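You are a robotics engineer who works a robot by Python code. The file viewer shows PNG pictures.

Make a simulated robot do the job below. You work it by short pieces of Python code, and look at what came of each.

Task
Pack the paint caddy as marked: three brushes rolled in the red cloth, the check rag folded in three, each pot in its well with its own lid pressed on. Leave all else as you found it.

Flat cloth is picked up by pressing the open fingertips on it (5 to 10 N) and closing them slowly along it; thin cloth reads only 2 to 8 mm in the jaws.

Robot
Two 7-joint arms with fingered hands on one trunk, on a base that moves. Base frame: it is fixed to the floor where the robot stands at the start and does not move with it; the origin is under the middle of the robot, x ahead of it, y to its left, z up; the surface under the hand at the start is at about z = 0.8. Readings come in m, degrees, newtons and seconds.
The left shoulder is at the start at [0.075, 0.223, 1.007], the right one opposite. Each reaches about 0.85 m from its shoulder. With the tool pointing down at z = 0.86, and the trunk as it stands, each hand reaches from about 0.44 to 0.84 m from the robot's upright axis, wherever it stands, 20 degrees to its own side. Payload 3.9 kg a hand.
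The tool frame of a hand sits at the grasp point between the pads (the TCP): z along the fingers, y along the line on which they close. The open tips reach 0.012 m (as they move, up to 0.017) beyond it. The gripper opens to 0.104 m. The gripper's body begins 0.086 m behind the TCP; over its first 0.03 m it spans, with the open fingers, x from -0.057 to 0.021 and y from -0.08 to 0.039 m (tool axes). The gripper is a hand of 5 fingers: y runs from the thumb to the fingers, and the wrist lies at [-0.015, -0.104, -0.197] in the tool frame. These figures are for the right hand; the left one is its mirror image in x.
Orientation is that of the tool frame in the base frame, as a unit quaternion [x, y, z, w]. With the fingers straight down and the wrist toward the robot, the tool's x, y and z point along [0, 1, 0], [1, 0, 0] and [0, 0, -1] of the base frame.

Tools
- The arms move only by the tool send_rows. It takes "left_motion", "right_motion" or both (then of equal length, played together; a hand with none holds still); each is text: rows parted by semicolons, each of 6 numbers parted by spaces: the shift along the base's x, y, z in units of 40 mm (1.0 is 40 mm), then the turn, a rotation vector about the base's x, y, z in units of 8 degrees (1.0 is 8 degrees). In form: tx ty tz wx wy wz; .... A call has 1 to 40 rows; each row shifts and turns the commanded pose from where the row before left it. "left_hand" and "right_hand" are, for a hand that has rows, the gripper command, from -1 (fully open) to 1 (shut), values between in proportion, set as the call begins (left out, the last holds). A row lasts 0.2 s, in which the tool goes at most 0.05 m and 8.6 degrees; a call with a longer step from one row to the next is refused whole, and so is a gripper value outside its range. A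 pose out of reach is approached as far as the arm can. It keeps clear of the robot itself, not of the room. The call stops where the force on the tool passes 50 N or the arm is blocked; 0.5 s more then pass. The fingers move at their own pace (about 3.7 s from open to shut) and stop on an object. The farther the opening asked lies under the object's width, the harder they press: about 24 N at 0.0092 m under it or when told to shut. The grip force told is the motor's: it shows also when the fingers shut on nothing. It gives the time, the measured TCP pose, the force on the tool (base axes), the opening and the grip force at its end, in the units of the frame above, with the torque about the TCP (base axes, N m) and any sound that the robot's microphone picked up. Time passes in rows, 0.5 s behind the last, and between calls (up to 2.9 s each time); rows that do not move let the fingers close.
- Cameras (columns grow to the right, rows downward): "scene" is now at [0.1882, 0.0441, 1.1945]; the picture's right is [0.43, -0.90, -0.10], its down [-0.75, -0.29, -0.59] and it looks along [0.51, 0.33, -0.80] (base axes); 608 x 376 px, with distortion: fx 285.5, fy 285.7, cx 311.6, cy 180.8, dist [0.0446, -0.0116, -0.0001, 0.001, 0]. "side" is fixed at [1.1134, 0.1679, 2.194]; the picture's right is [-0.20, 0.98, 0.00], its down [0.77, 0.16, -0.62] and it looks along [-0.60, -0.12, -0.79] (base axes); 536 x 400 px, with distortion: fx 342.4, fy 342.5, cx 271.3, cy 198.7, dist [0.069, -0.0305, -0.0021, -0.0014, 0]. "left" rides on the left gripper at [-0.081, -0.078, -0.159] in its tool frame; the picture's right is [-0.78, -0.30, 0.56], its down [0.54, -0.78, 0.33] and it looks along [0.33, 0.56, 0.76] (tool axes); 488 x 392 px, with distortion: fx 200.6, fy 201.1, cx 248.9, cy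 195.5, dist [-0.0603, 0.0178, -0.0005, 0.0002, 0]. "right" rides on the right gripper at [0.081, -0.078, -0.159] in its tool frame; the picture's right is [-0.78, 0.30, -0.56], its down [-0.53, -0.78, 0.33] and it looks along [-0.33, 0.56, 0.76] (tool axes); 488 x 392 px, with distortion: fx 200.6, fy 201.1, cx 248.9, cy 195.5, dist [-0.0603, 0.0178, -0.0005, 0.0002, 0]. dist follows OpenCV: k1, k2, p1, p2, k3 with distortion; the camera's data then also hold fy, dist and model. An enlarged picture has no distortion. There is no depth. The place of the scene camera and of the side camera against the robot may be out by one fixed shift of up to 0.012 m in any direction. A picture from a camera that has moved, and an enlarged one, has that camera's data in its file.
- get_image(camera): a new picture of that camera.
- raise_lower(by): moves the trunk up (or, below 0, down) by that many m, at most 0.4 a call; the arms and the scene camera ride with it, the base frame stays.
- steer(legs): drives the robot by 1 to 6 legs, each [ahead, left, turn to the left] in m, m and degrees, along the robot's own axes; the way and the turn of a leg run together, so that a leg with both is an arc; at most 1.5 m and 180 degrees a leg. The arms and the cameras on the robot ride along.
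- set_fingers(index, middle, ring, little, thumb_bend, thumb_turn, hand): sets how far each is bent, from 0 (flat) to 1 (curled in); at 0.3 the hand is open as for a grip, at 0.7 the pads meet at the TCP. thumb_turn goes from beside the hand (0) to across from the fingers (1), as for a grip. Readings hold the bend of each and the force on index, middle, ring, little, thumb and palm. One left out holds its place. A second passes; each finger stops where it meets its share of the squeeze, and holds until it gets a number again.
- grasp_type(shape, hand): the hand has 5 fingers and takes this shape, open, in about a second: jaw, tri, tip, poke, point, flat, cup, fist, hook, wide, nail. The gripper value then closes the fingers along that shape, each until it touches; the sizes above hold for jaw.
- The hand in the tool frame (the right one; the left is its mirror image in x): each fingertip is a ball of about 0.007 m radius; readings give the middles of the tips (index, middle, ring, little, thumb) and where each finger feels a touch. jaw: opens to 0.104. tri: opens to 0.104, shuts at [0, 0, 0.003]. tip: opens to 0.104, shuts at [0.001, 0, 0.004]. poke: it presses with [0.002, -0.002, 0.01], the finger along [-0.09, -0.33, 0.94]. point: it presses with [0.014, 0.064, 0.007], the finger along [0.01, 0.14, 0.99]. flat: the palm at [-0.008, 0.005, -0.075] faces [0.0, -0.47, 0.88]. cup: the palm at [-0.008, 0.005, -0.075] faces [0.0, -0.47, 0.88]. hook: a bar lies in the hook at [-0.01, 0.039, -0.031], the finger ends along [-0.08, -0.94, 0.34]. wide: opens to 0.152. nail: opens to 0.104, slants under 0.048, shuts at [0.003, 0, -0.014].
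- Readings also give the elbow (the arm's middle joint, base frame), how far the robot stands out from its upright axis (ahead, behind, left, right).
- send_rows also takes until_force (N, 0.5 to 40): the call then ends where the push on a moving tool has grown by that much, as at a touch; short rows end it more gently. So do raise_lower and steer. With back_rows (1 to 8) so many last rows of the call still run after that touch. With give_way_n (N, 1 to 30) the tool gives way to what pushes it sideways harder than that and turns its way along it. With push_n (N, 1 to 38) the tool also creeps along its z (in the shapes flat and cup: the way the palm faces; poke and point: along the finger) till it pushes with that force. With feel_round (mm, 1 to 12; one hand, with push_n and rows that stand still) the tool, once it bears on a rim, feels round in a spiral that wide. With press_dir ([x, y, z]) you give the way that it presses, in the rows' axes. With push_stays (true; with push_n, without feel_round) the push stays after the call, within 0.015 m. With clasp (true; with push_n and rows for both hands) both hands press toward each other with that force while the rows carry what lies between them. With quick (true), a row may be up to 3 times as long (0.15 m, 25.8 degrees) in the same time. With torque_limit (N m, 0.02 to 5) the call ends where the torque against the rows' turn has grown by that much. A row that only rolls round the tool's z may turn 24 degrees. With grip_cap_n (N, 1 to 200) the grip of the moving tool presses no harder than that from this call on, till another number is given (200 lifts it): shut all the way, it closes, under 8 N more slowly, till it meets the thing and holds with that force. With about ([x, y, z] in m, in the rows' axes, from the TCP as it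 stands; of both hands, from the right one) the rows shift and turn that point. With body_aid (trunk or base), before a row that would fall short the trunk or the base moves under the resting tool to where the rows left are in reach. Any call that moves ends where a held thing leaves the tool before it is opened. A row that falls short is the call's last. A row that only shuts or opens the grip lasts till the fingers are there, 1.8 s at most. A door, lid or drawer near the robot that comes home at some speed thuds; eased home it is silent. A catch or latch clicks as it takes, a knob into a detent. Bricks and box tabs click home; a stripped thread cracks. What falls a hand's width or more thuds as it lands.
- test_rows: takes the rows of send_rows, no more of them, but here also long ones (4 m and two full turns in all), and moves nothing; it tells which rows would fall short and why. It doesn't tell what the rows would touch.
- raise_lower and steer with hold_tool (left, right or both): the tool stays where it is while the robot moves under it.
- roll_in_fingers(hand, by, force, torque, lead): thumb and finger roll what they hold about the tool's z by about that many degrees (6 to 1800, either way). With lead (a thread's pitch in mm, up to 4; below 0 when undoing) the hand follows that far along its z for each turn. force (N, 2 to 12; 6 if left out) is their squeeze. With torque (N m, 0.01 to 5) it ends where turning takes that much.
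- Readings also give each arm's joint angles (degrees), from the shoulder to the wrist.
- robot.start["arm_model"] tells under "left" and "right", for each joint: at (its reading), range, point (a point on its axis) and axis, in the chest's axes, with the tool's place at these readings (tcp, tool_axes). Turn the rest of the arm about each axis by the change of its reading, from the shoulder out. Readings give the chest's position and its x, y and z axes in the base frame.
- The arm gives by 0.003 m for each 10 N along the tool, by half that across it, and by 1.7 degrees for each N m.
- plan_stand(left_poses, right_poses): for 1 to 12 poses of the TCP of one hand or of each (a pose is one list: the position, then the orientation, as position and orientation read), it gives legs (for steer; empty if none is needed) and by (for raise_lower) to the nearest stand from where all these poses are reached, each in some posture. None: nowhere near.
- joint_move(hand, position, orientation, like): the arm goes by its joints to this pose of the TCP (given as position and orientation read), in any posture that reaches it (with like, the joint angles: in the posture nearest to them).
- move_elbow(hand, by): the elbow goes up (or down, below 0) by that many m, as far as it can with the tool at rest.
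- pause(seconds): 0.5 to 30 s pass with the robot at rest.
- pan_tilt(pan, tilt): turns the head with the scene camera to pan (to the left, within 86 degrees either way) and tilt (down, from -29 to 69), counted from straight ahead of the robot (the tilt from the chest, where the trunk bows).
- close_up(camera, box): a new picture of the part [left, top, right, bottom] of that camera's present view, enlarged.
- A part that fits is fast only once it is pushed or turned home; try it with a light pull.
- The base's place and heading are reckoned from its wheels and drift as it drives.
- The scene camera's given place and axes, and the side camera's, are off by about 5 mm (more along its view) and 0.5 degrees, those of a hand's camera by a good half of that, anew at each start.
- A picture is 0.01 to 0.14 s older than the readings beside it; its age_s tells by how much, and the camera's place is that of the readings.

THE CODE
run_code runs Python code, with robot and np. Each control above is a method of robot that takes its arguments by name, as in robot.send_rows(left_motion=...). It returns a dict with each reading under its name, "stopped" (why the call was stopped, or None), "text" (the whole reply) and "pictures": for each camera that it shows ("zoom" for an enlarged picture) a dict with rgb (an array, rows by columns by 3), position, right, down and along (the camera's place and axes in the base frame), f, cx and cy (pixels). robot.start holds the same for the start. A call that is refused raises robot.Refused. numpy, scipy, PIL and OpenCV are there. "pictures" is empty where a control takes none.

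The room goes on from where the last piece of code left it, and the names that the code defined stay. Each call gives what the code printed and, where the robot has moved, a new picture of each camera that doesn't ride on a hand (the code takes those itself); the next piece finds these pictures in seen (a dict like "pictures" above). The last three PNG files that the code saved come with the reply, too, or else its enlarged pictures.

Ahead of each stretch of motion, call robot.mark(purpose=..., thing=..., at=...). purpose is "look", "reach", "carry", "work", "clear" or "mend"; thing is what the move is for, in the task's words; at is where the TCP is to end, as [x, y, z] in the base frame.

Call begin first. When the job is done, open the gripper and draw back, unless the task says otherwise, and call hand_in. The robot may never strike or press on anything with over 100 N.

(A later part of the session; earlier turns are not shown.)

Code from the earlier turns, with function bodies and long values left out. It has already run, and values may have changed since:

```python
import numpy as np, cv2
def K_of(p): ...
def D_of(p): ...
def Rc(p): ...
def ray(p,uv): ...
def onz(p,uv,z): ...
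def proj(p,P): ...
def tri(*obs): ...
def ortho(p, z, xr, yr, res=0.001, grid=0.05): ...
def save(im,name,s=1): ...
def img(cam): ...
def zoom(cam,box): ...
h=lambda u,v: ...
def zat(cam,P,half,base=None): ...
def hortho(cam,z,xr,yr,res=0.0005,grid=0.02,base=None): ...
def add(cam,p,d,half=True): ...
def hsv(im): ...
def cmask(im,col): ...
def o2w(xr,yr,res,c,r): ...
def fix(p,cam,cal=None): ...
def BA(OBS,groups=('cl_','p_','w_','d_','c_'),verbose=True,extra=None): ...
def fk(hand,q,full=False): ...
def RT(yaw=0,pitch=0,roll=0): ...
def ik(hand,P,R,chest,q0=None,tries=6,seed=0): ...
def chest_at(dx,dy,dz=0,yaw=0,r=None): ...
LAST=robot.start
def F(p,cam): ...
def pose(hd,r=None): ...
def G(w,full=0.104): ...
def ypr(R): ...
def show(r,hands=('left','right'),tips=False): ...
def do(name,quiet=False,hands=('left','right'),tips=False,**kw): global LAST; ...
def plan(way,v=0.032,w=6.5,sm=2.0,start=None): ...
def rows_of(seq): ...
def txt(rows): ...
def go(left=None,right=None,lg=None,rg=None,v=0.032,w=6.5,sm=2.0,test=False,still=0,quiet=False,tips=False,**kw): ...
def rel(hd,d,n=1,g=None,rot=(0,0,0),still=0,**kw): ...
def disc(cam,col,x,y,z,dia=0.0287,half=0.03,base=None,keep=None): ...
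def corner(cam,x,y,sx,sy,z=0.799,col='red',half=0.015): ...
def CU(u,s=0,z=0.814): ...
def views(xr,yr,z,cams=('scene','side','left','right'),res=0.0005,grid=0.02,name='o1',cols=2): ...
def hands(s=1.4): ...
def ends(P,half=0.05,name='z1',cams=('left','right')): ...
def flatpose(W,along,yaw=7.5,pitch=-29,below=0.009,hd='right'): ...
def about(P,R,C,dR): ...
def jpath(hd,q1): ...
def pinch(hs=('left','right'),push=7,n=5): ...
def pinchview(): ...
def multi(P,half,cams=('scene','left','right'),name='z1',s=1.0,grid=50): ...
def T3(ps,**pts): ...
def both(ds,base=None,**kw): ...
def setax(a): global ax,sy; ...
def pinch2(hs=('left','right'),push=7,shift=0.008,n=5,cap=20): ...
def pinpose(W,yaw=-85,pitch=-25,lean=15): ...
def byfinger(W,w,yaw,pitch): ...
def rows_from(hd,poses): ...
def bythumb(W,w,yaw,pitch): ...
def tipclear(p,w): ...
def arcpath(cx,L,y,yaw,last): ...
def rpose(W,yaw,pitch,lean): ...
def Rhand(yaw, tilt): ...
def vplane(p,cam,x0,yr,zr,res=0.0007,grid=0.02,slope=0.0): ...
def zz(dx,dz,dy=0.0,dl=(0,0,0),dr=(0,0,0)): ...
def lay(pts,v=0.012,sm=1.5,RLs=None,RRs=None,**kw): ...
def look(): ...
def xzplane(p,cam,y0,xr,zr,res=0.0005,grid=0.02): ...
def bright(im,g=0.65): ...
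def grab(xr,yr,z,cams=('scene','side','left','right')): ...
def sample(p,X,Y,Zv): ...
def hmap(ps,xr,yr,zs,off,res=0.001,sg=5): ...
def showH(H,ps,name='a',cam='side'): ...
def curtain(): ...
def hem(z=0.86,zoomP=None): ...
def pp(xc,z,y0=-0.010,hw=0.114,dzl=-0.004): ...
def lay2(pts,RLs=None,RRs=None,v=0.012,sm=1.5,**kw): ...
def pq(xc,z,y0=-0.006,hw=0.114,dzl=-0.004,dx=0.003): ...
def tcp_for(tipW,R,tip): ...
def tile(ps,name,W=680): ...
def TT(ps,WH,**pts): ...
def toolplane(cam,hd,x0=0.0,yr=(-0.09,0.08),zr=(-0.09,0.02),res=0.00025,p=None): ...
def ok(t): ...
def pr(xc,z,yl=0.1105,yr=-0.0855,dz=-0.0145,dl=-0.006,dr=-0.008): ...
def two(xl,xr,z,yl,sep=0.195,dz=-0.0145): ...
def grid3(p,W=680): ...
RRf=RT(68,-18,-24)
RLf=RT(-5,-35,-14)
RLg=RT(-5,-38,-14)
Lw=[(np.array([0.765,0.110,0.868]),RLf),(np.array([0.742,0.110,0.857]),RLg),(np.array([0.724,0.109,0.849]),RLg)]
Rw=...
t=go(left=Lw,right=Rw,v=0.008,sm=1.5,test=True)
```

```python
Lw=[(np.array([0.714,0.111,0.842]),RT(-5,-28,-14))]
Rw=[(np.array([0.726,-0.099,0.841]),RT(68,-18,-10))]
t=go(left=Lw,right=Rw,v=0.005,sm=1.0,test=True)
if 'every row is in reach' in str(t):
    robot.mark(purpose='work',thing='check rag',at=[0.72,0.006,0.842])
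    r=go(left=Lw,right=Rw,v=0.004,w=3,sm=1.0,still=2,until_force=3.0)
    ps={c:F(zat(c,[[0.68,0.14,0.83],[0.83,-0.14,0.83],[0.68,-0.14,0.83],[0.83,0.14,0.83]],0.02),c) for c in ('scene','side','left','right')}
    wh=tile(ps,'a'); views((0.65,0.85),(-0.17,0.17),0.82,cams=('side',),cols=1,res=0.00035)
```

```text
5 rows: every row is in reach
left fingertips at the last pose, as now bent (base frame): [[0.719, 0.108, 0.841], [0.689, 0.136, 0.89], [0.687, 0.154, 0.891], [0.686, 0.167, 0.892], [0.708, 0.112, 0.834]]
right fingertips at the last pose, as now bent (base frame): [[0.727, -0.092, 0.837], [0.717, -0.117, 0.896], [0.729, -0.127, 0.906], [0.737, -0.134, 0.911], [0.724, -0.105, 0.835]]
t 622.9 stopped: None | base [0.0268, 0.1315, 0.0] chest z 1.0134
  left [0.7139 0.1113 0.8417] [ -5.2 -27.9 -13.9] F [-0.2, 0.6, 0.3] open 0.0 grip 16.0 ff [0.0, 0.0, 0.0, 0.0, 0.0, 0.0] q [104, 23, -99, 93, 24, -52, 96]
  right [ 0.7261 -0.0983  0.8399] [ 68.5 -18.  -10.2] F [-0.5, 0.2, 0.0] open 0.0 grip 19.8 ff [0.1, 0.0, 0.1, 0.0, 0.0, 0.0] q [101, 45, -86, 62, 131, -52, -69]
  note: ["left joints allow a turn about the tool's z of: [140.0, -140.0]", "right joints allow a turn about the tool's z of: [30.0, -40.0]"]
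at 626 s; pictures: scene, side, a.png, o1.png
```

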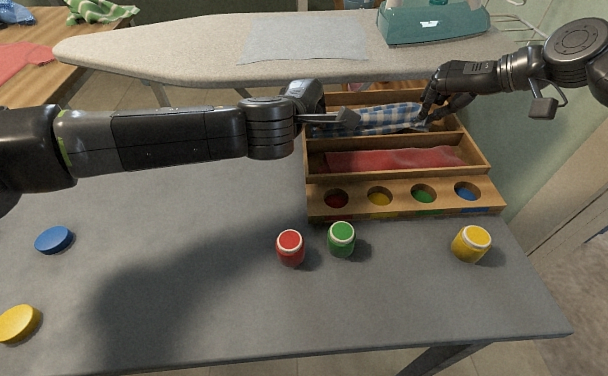

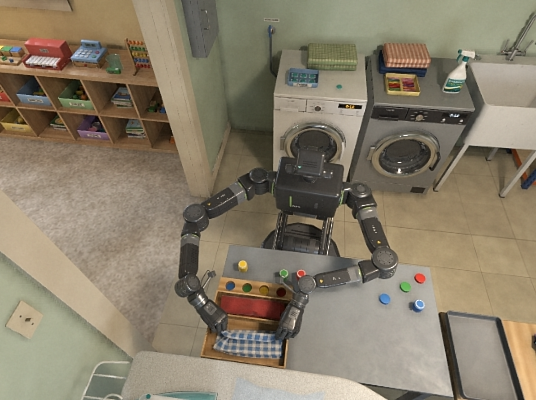

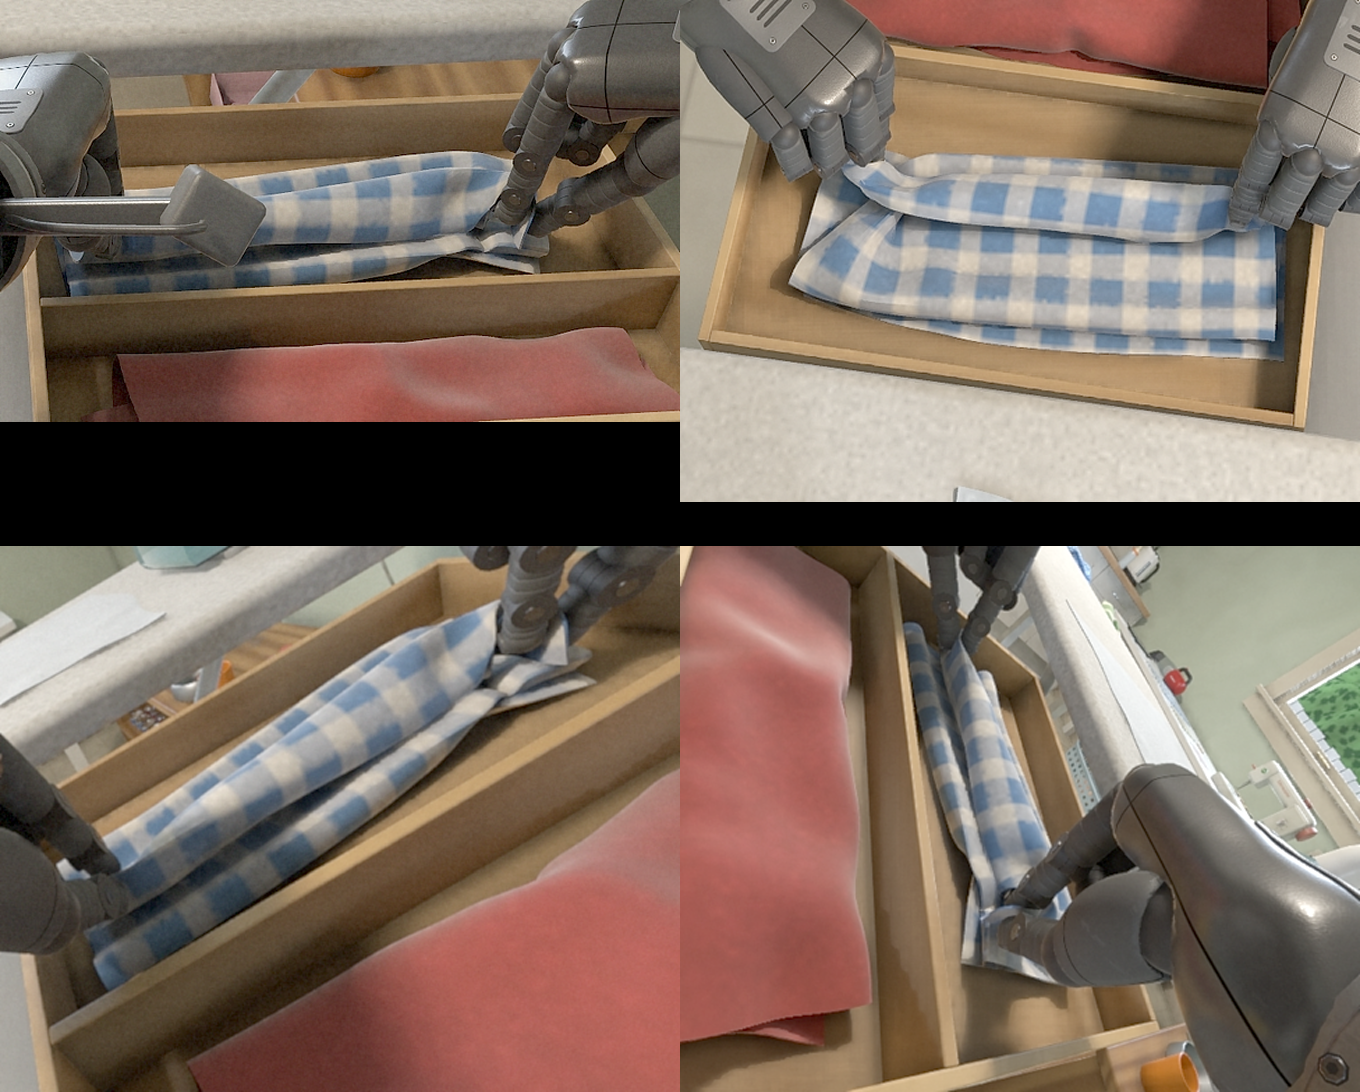

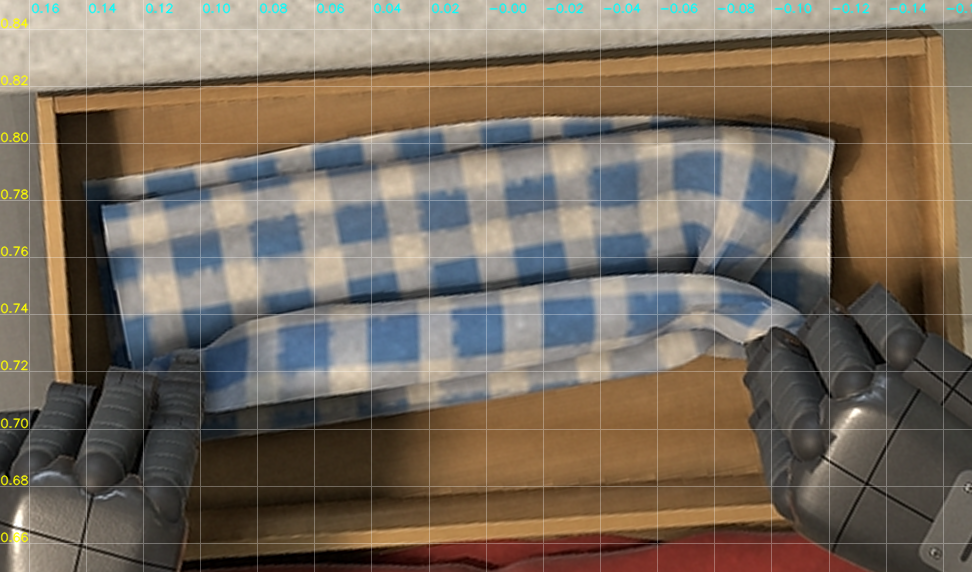

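```python
robot.mark(purpose='work',thing='check rag',at=[0.718,0.111,0.846])
r=go(left=[(np.array([0.719,0.111,0.845]),RT(-5,-20,-12))],v=0.003,w=2.5,sm=1.0,lg=G(0.018),still=2,tips=True)
ps={c:F(zat(c,[[0.72,0.095,0.835]],0.055),c) for c in ('scene','side','left','right')}
wh=tile(ps,'a',W=660); views((0.65,0.85),(-0.17,0.17),0.82,cams=('side',),cols=1,res=0.00035)
```

```text
t 627.6 stopped: None | base [0.0268, 0.1315, 0.0] chest z 1.0125
  left [0.7189 0.1109 0.8453] [ -4.8 -20.  -12.2] F [0.0, 0.6, 0.1] open 0.0188 grip 0.1 ff [0.0, 0.1, 0.0, 0.0, 0.0, 0.0] q [109, 20, -100, 87, 40, -52, 88]
    tips [[0.0, 0.0169, 0.0038], [0.0082, -0.0037, -0.0472], [0.0243, -0.0066, -0.0558], [0.0355, -0.009, -0.062], [0.0002, -0.0174, 0.0031]] [0.62, 0.93, 0.95, 0.96, 0.62, 1.0]
  note: ["left joints allow a turn about the tool's z of: [30.0, -110.0]"]
at 628 s; pictures: scene, side, a.png, o1.png
```

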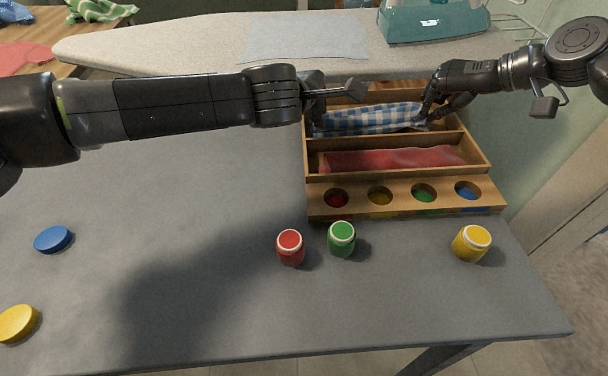

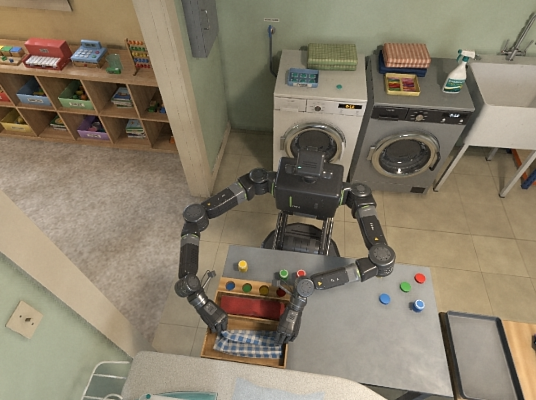

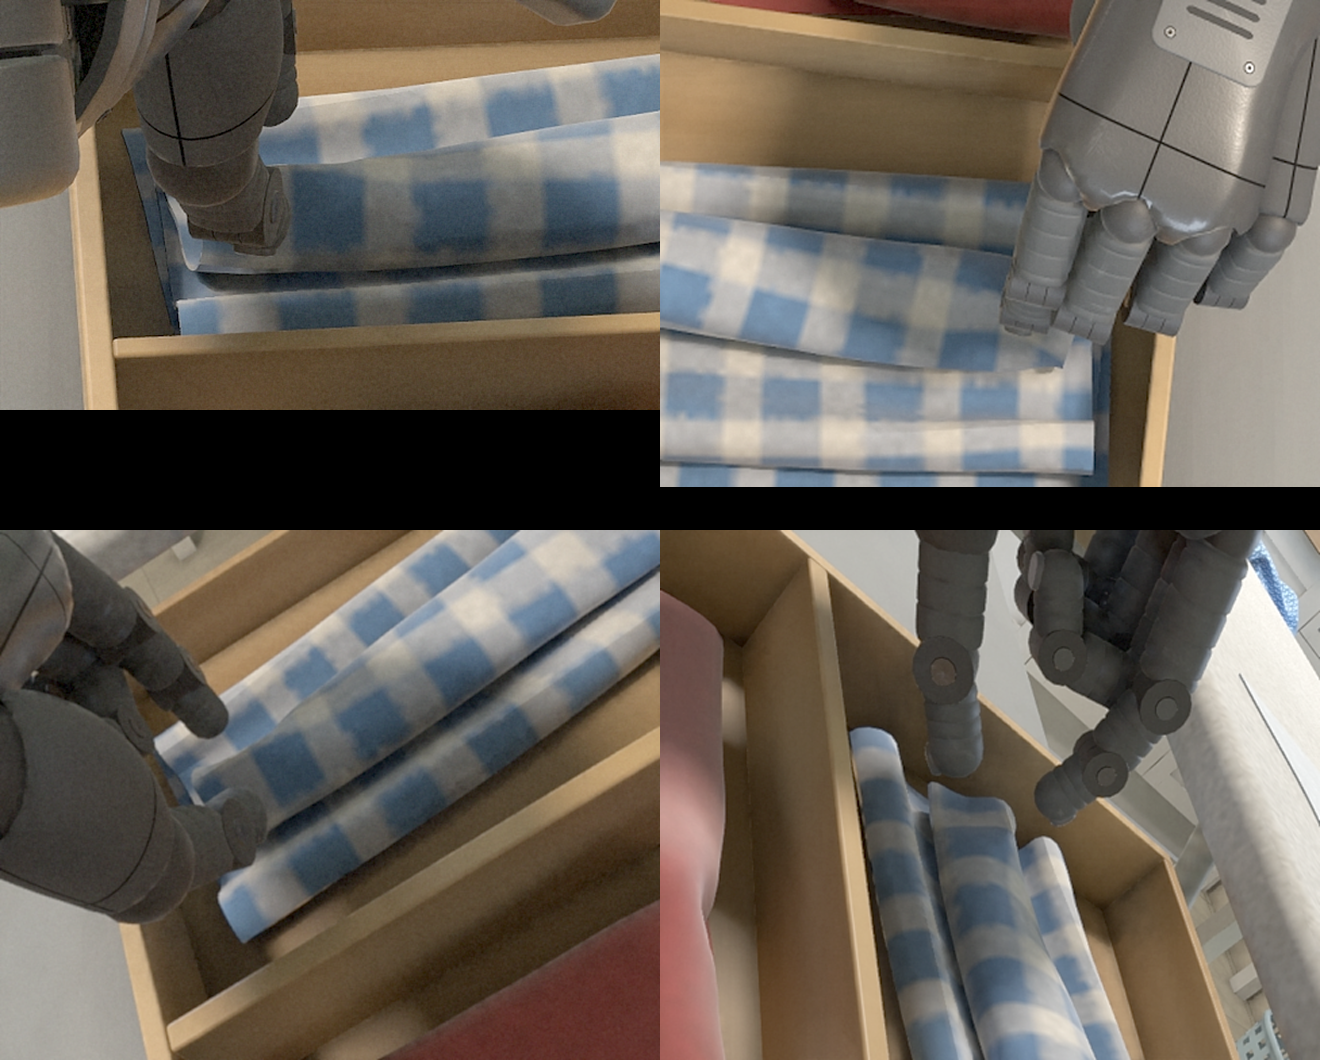

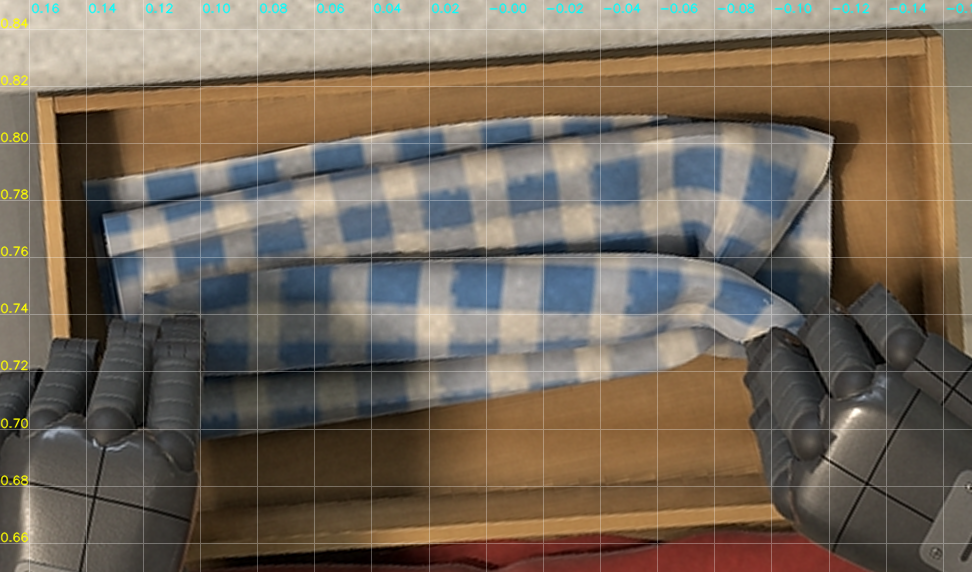

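```python
robot.mark(purpose='reach',thing='check rag',at=[0.705,0.123,0.81])
RLp=RT(-5,-12,-5)
r=go(left=[(np.array([0.706,0.120,0.858]),RLp)],v=0.010,sm=0.8)
r=do('grasp_type',hands=['left'],tips=True,shape='point',hand='left')
P,R=pose('left'); print(np.round(P+R.apply(LAST['left_fingertips']),4).tolist())
ps={c:F(zat(c,[[0.74,0.1,0.85]],0.08),c) for c in ('scene','side','left','right')}
wh=tile(ps,'a',W=660)
```

```text
t 628.6 stopped: None | base [0.0268, 0.1315, 0.0] chest z 1.0125
  left [0.706  0.1197 0.8581] [ -5.2 -11.8  -5.3] F [-0.2, 0.4, 0.5] open 0.0188 grip 0.1 ff [0.1, 0.0, 0.0, 0.0, 0.1, 0.0] q [114, 17, -101, 84, 55, -59, 77]
  note: ["left joints allow a turn about the tool's z of: [100.0, -90.0]"]
t 630.2 stopped: None | base [0.0268, 0.1315, 0.0] chest z 1.0125
  left [0.706  0.1196 0.8581] [ -5.2 -12.   -5.3] F [-0.3, 0.4, 0.2] open 0.0 grip 0.1 ff [0.0, 0.1, 0.1, 0.1, 0.0, 0.1] q [114, 17, -101, 84, 55, -59, 77]
    tips [[-0.0141, 0.0665, -0.0017], [0.0105, -0.0068, -0.0553], [0.0251, -0.0098, -0.0595], [0.0386, -0.0116, -0.0599], [-0.0191, 0.0323, -0.0258]] [0.26, 0.98, 0.98, 0.95, 0.96, 0.59]
[[0.7689, 0.0999, 0.8748], [0.6896, 0.1368, 0.9096], [0.6875, 0.1519, 0.9117], [0.6871, 0.1655, 0.9105], [0.7303, 0.1007, 0.8917]]
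at 630 s; pictures: scene, side, a.png
```

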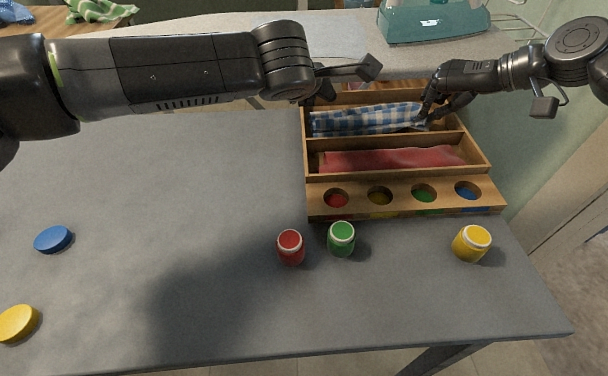

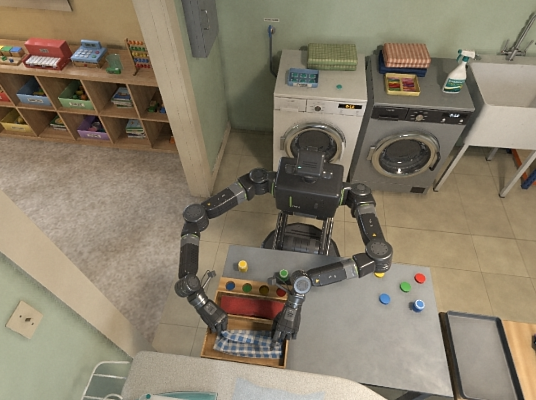

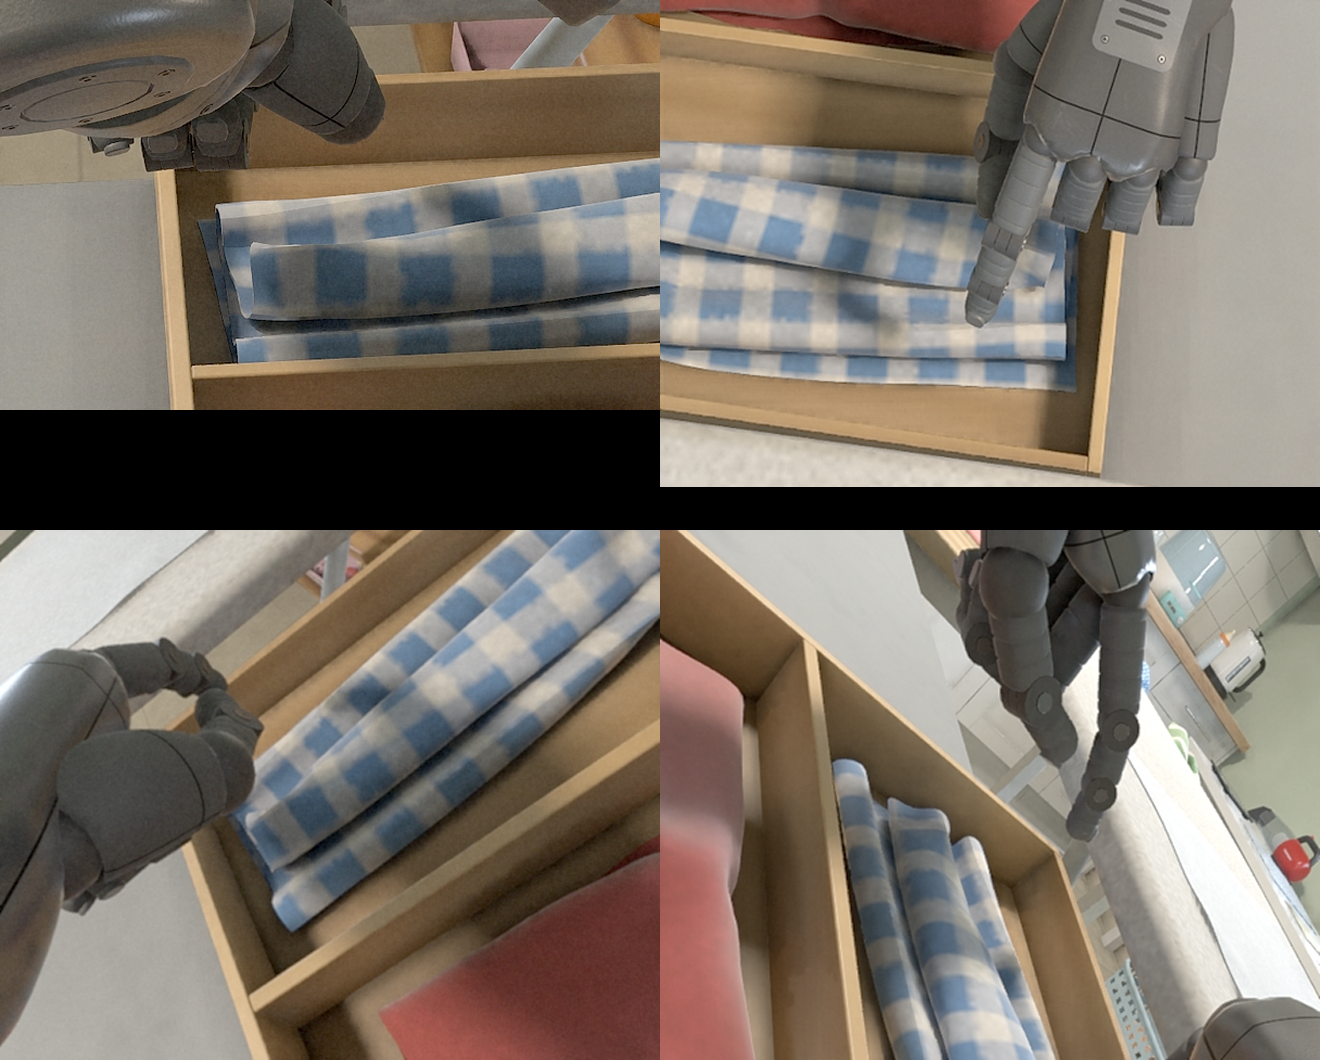

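```python
tp=np.array([-0.0141,0.0665,-0.0017])
def PT(W,R): return (np.array(W)-R.apply(tp),R)
RLp=RT(-5,3,10)
Lw=[PT((0.771,0.095,0.85),RLp),PT((0.771,0.095,0.8195),RLp)]
t=go(left=Lw+[PT((0.79,0.096,0.8195),RLp)],v=0.01,test=True)
if 'every row is in reach' in str(t):
    robot.mark(purpose='work',thing='check rag',at=PT((0.789,0.096,0.8195),RLp)[0].tolist())
    r=go(left=Lw,v=[0.012,0.007],sm=1.0,still=2,tips=True)
    P,R=pose('left'); print(np.round(P+R.apply(LAST['left_fingertips']),4).tolist())
    ps={c:F(zat(c,[[0.75,0.1,0.83]],0.07),c) for c in ('scene','side','left','right')}
    wh=tile(ps,'a',W=660)
```

```text
11 rows: every row is in reach
left fingertips at the last pose, as now bent (base frame): [[0.79, 0.097, 0.82], [0.721, 0.117, 0.88], [0.72, 0.131, 0.886], [0.72, 0.144, 0.89], [0.756, 0.09, 0.843]]
t 632.6 stopped: None | base [0.0268, 0.1315, 0.0] chest z 1.0131
  left [0.7064 0.1152 0.8236] [-5.   3.  10.2] F [0.0, 0.0, 0.5] open 0.0 grip 0.0 ff [0.0, 0.0, 0.0, 0.0, 0.1, 0.0] q [113, 2, -103, 62, 70, -72, 56]
    tips [[-0.0138, 0.0621, 0.0003], [0.0101, -0.0071, -0.0579], [0.0249, -0.0092, -0.0631], [0.0362, -0.0105, -0.0669], [-0.0181, 0.0306, -0.0271]] [0.29, 1.0, 1.0, 1.0, 0.99, 0.87]
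  note: ["left joints allow a turn about the tool's z of: [70.0, -50.0]"]
[[0.7669, 0.0963, 0.8176], [0.7023, 0.1153, 0.8827], [0.7019, 0.129, 0.8905], [0.7018, 0.1395, 0.8963], [0.7361, 0.0899, 0.8455]]
at 633 s; pictures: scene, side, a.png
```

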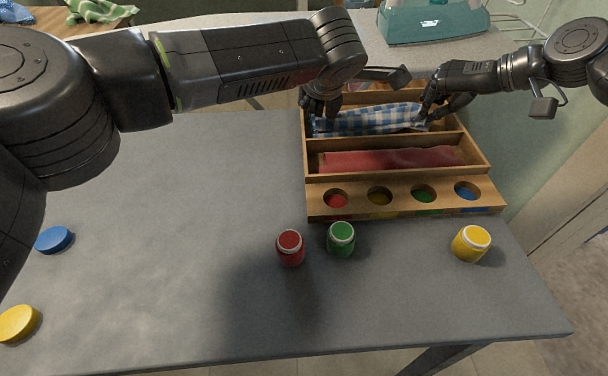

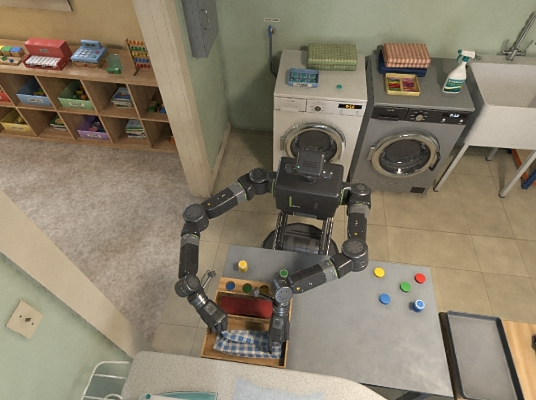

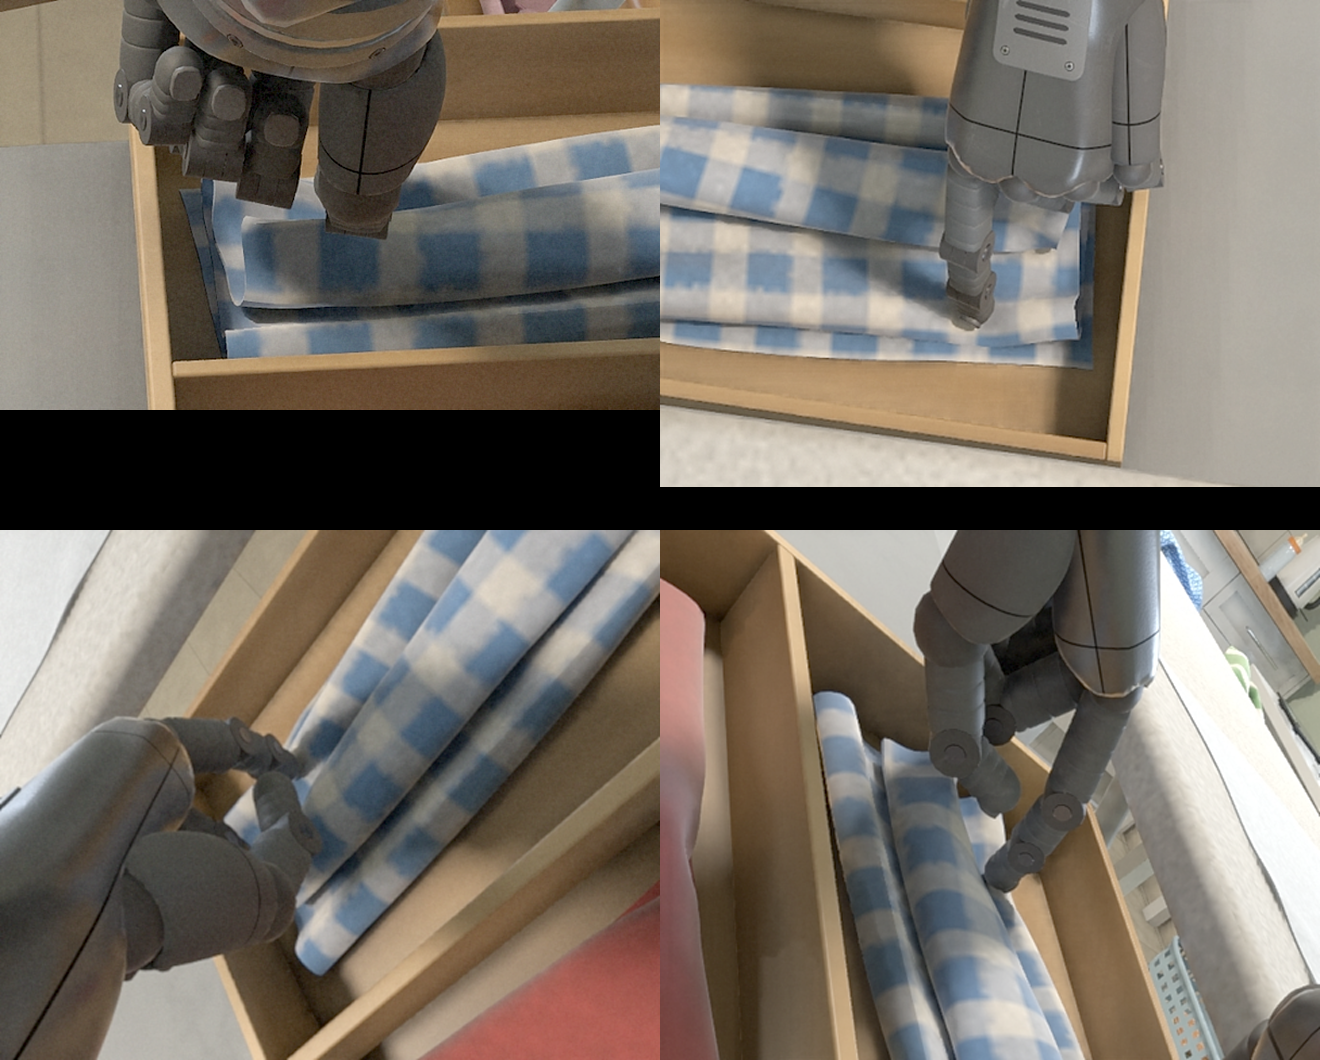

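```python
tp=np.array([-0.0138,0.0621,0.0003])
r=go(left=[PT((0.768,0.0963,0.8155),RLp),PT((0.787,0.0975,0.8155),RLp)],v=[0.002,0.005],sm=0.8,still=2,tips=True)
P,R=pose('left'); print(np.round(P+R.apply(LAST['left_fingertips']),4).tolist())
views((0.65,0.85),(-0.17,0.17),0.82,cams=('side','scene'),cols=1,res=0.00035)
```

```text
t 634.5 stopped: None | base [0.0268, 0.1315, 0.0] chest z 1.0125
  left [0.7263 0.1167 0.8216] [-4.9  3.  10.3] F [0.1, 0.1, 0.3] open 0.096 grip 0.1 ff [0.1, 0.0, 0.0, 0.0, 0.0, 0.0] q [112, 0, -104, 54, 72, -69, 52]
    tips [[-0.0137, 0.0623, -0.0011], [0.0101, -0.0071, -0.0579], [0.0249, -0.0092, -0.0631], [0.0362, -0.0105, -0.0669], [-0.0181, 0.0306, -0.0271]] [0.29, 1.0, 1.0, 1.0, 0.99, 0.87]
  note: ["left joints allow a turn about the tool's z of: [60.0, -40.0]"]
[[0.7871, 0.0978, 0.8169], [0.7223, 0.1167, 0.8807], [0.7218, 0.1304, 0.8885], [0.7217, 0.1409, 0.8943], [0.7561, 0.0914, 0.8434]]
at 635 s; pictures: scene, side, o1.png
```

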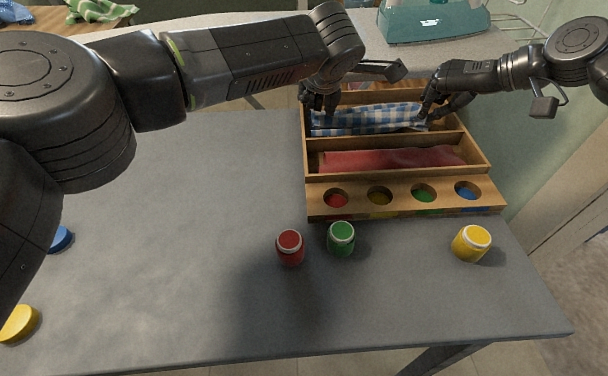

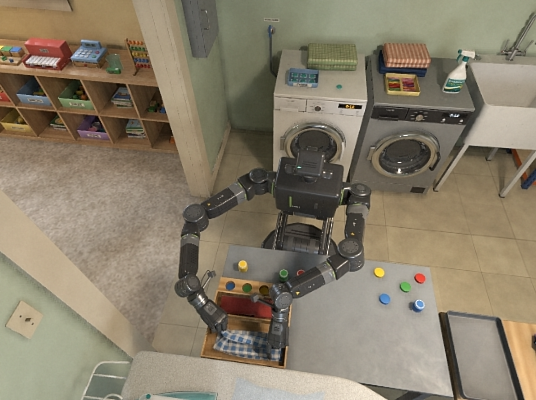

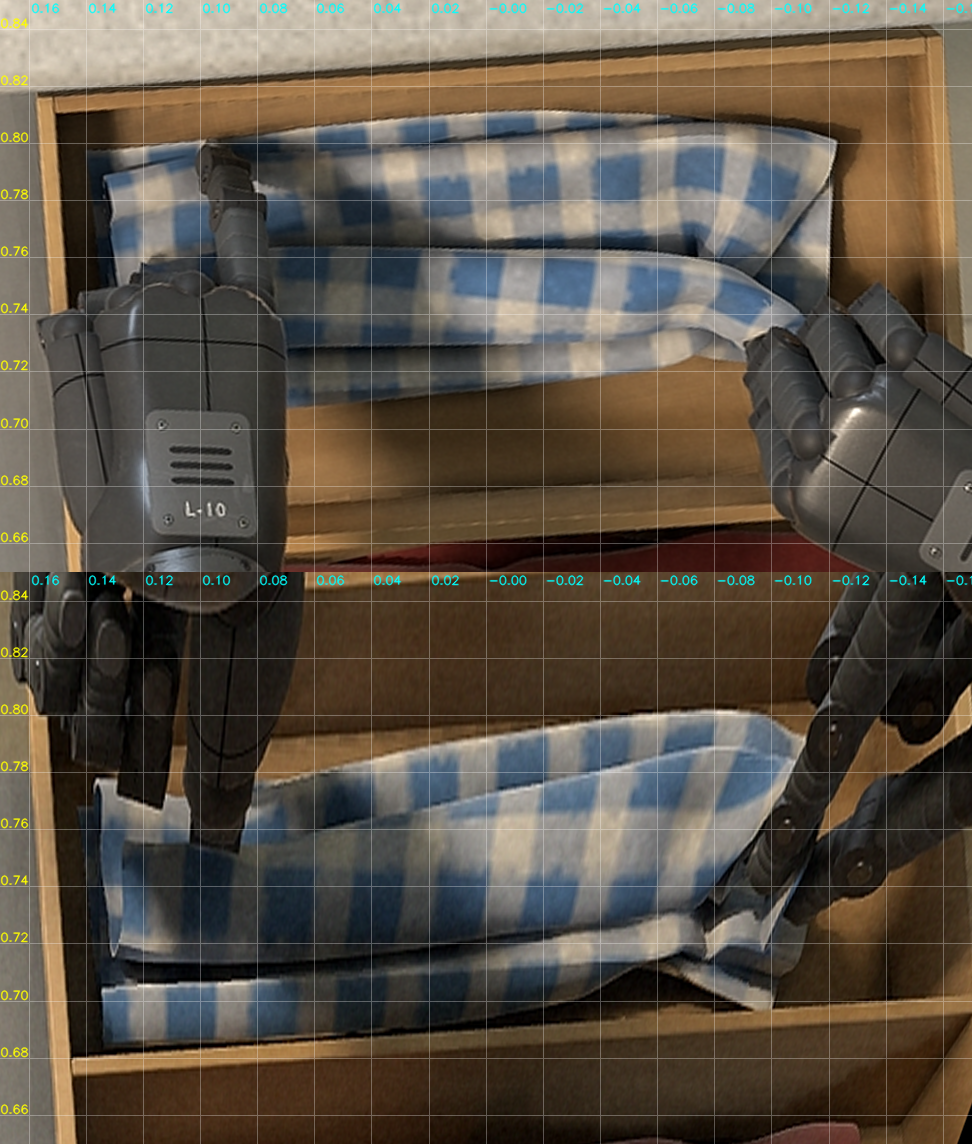

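```python
RLq=RT(-65,-8,18)
Lw=[PT((0.787,0.0978,0.8135),RLp),PT((0.795,0.0983,0.8135),RLp),PT((0.790,0.095,0.86),RLp),PT((0.785,0.0,0.872),RT(-45,-5,15)),PT((0.786,-0.045,0.85),RLq),PT((0.786,-0.045,0.8135),RLq)]
t=go(left=Lw,v=0.014,test=True)
if 'every row is in reach' in str(t):
    r=go(left=Lw[:2],v=[0.002,0.004],sm=0.6,still=1)
    robot.mark(purpose='reach',thing='check rag',at=Lw[-2][0].tolist())
    r=go(left=Lw[2:5],v=[0.016,0.02,0.014],sm=1.2,still=1,tips=True)
    P,R=pose('left'); print(np.round(P+R.apply(LAST['left_fingertips']),4).tolist())
    ps={c:F(zat(c,[[0.76,-0.04,0.85]],0.10),c) for c in ('scene','side','left','right')}
    wh=tile(ps,'a',W=660); views((0.65,0.85),(-0.17,0.17),0.82,cams=('side',),cols=1,res=0.00035)
```

```text
19 rows: every row is in reach
left fingertips at the last pose, as now bent (base frame): [[0.785, -0.045, 0.815], [0.758, 0.027, 0.866], [0.768, 0.035, 0.875], [0.776, 0.041, 0.882], [0.76, -0.019, 0.834]]
t 635.8 stopped: None | base [0.0268, 0.1315, 0.0] chest z 1.0125
  left [0.7341 0.1165 0.8202] [-5.1  2.8  9.7] F [-0.2, -0.7, 2.0] open 0.0 grip 0.1 ff [0.0, 0.0, 0.0, 0.0, 0.0, 0.0] q [112, -1, -103, 52, 72, -68, 50]
  note: ["left joints allow a turn about the tool's z of: [60.0, -40.0]"]
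t 639.3 stopped: None | base [0.0268, 0.1315, 0.0] chest z 1.0129
  left [0.773  0.0171 0.8446] [-64.7  -7.7  17.9] F [-0.2, 0.5, 0.2] open 0.096 grip 0.0 ff [0.0, 0.1, 0.1, 0.0, 0.1, 0.0] q [103, -7, -82, 33, 89, -46, -32]
    tips [[-0.0143, 0.062, 0.0011], [0.0101, -0.0071, -0.0579], [0.0249, -0.0092, -0.0631], [0.0362, -0.0105, -0.0669], [-0.0181, 0.0306, -0.0271]] [0.29, 1.0, 1.0, 1.0, 0.99, 0.87]
  note: ["left joints allow a turn about the tool's z of: [0.0, -80.0]"]
[[0.7876, -0.0448, 0.8476], [0.7592, 0.027, 0.9013], [0.7691, 0.0354, 0.9104], [0.7768, 0.0415, 0.9173], [0.7617, -0.0188, 0.8688]]
at 639 s; pictures: scene, side, a.png, o1.png
```

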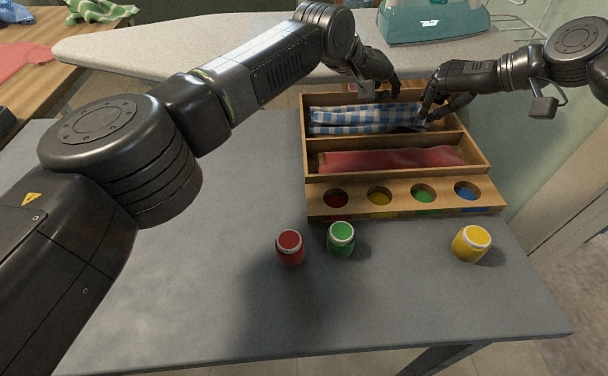

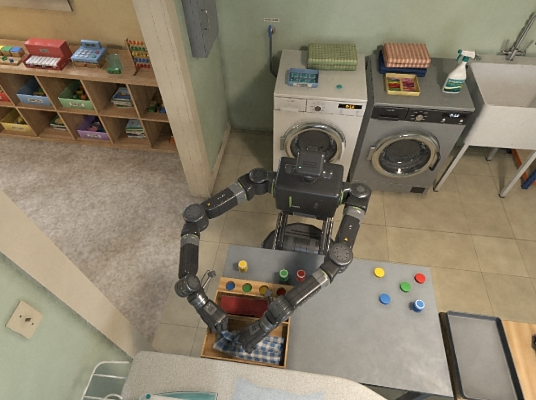

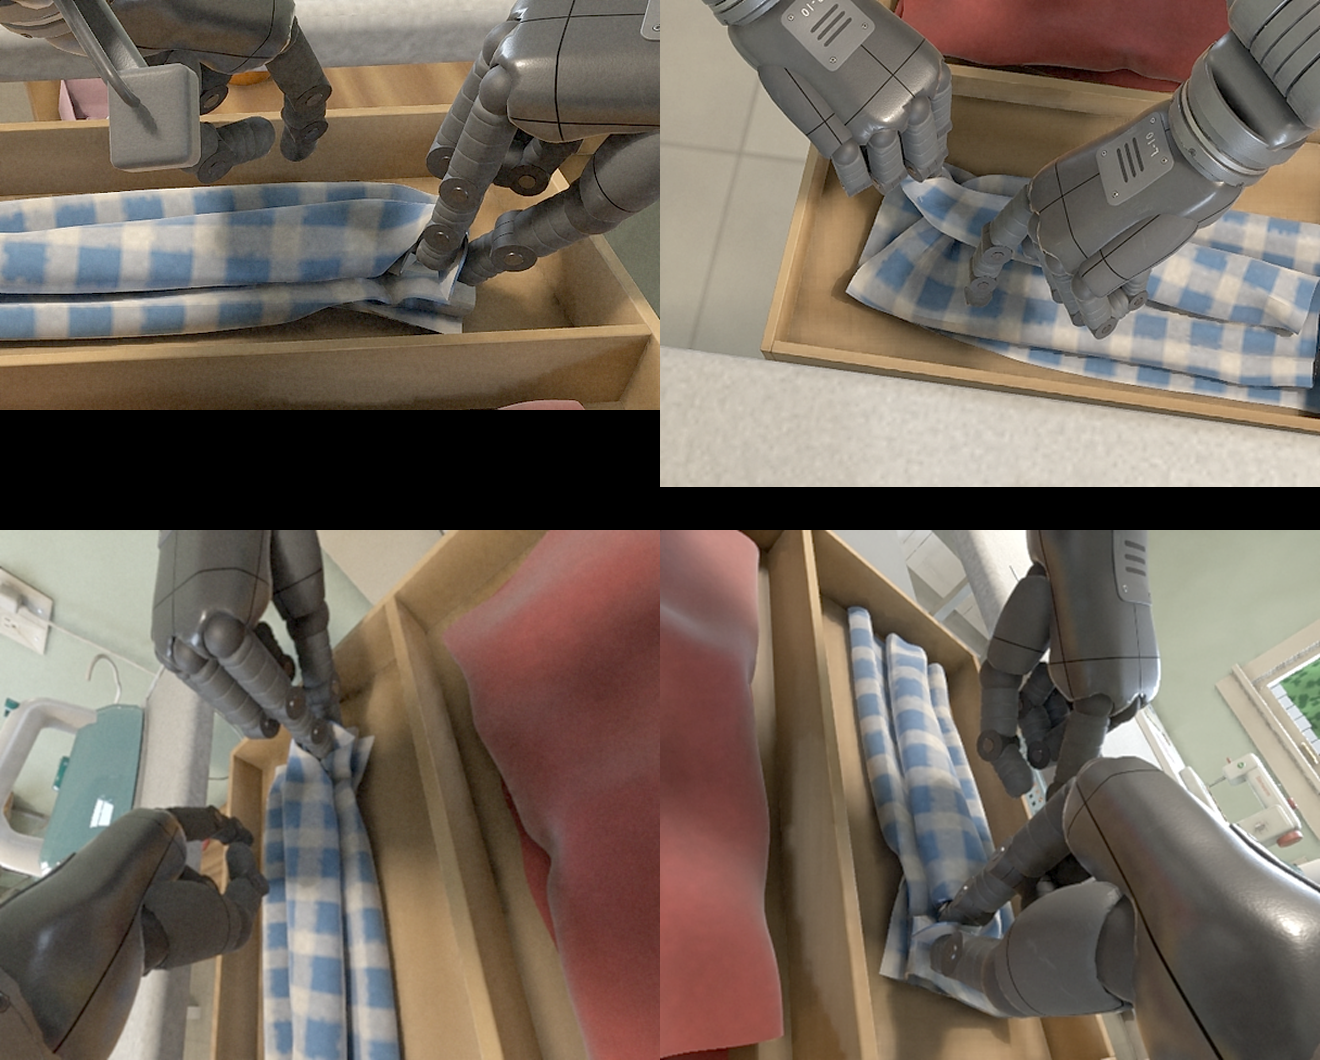

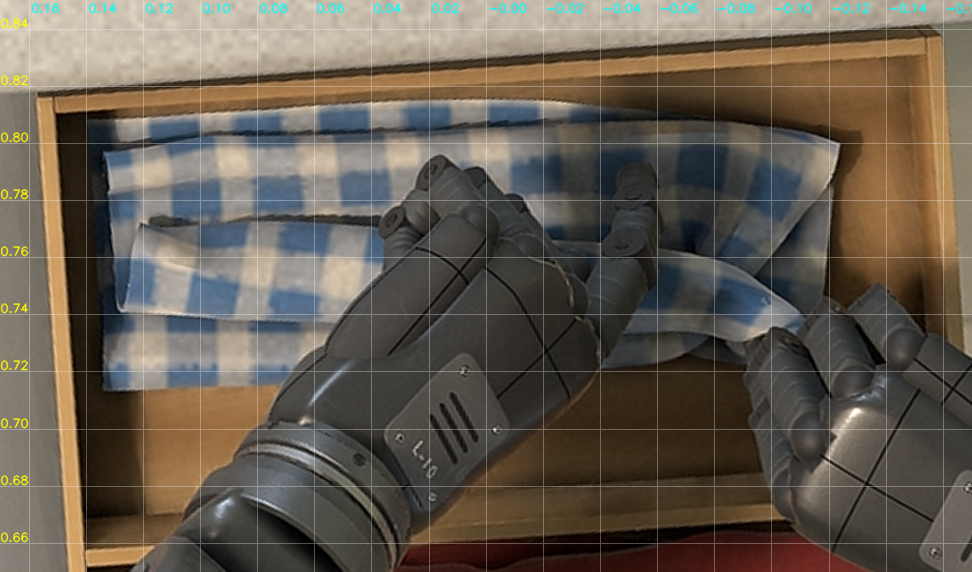

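```python
r=do('set_fingers',hands=['left'],tips=True,hand='left',thumb_turn=0.15,thumb_bend=0.45)
robot.mark(purpose='work',thing='check rag',at=PT((0.792,-0.048,0.8135),RLq)[0].tolist())
r=go(left=[PT((0.792,-0.048,0.835),RLq)],v=0.005,sm=1.0,still=1,tips=True)
P,R=pose('left'); print(np.round(P+R.apply(LAST['left_fingertips']),4).tolist())
ps={c:F(zat(c,[[0.76,-0.04,0.85]],0.10),c) for c in ('scene','side','left','right')}
wh=tile(ps,'a',W=660)
```

```text
t 640.5 stopped: None | base [0.0268, 0.1315, 0.0] chest z 1.0129
  left [0.773  0.0171 0.8447] [-64.7  -7.7  17.9] F [-0.2, 0.5, 0.1] open 0.0645 grip 0.1 ff [0.0, 0.0, 0.0, 0.0, 0.0, 0.0] q [103, -7, -82, 33, 89, -46, -32]
    tips [[-0.0143, 0.062, 0.0011], [0.0101, -0.0071, -0.0579], [0.0249, -0.0092, -0.0631], [0.0362, -0.0105, -0.0669], [-0.0375, -0.0133, -0.0027]] [0.29, 1.0, 1.0, 1.0, 0.37, 0.75]
t 642.9 stopped: None | base [0.0268, 0.1315, 0.0] chest z 1.0129
  left [0.7766 0.0134 0.8311] [-65.3  -8.3  18.2] F [-0.1, 0.6, 0.3] open 0.0963 grip 0.1 ff [0.1, 0.0, 0.0, 0.0, 0.1, 0.0] q [102, -8, -81, 30, 89, -45, -35]
    tips [[-0.0143, 0.062, 0.0011], [0.0101, -0.0071, -0.0579], [0.0249, -0.0092, -0.0631], [0.0362, -0.0105, -0.0669], [-0.0569, -0.0396, -0.0096]] [0.29, 1.0, 1.0, 1.0, 0.46, 0.64]
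  note: ["left joints allow a turn about the tool's z of: [0.0, 0.0]"]
[[0.7906, -0.0486, 0.8346], [0.7625, 0.0239, 0.8876], [0.7724, 0.0322, 0.8968], [0.7801, 0.0383, 0.9037], [0.7089, 0.024, 0.8169]]
at 643 s; pictures: scene, side, a.png
```

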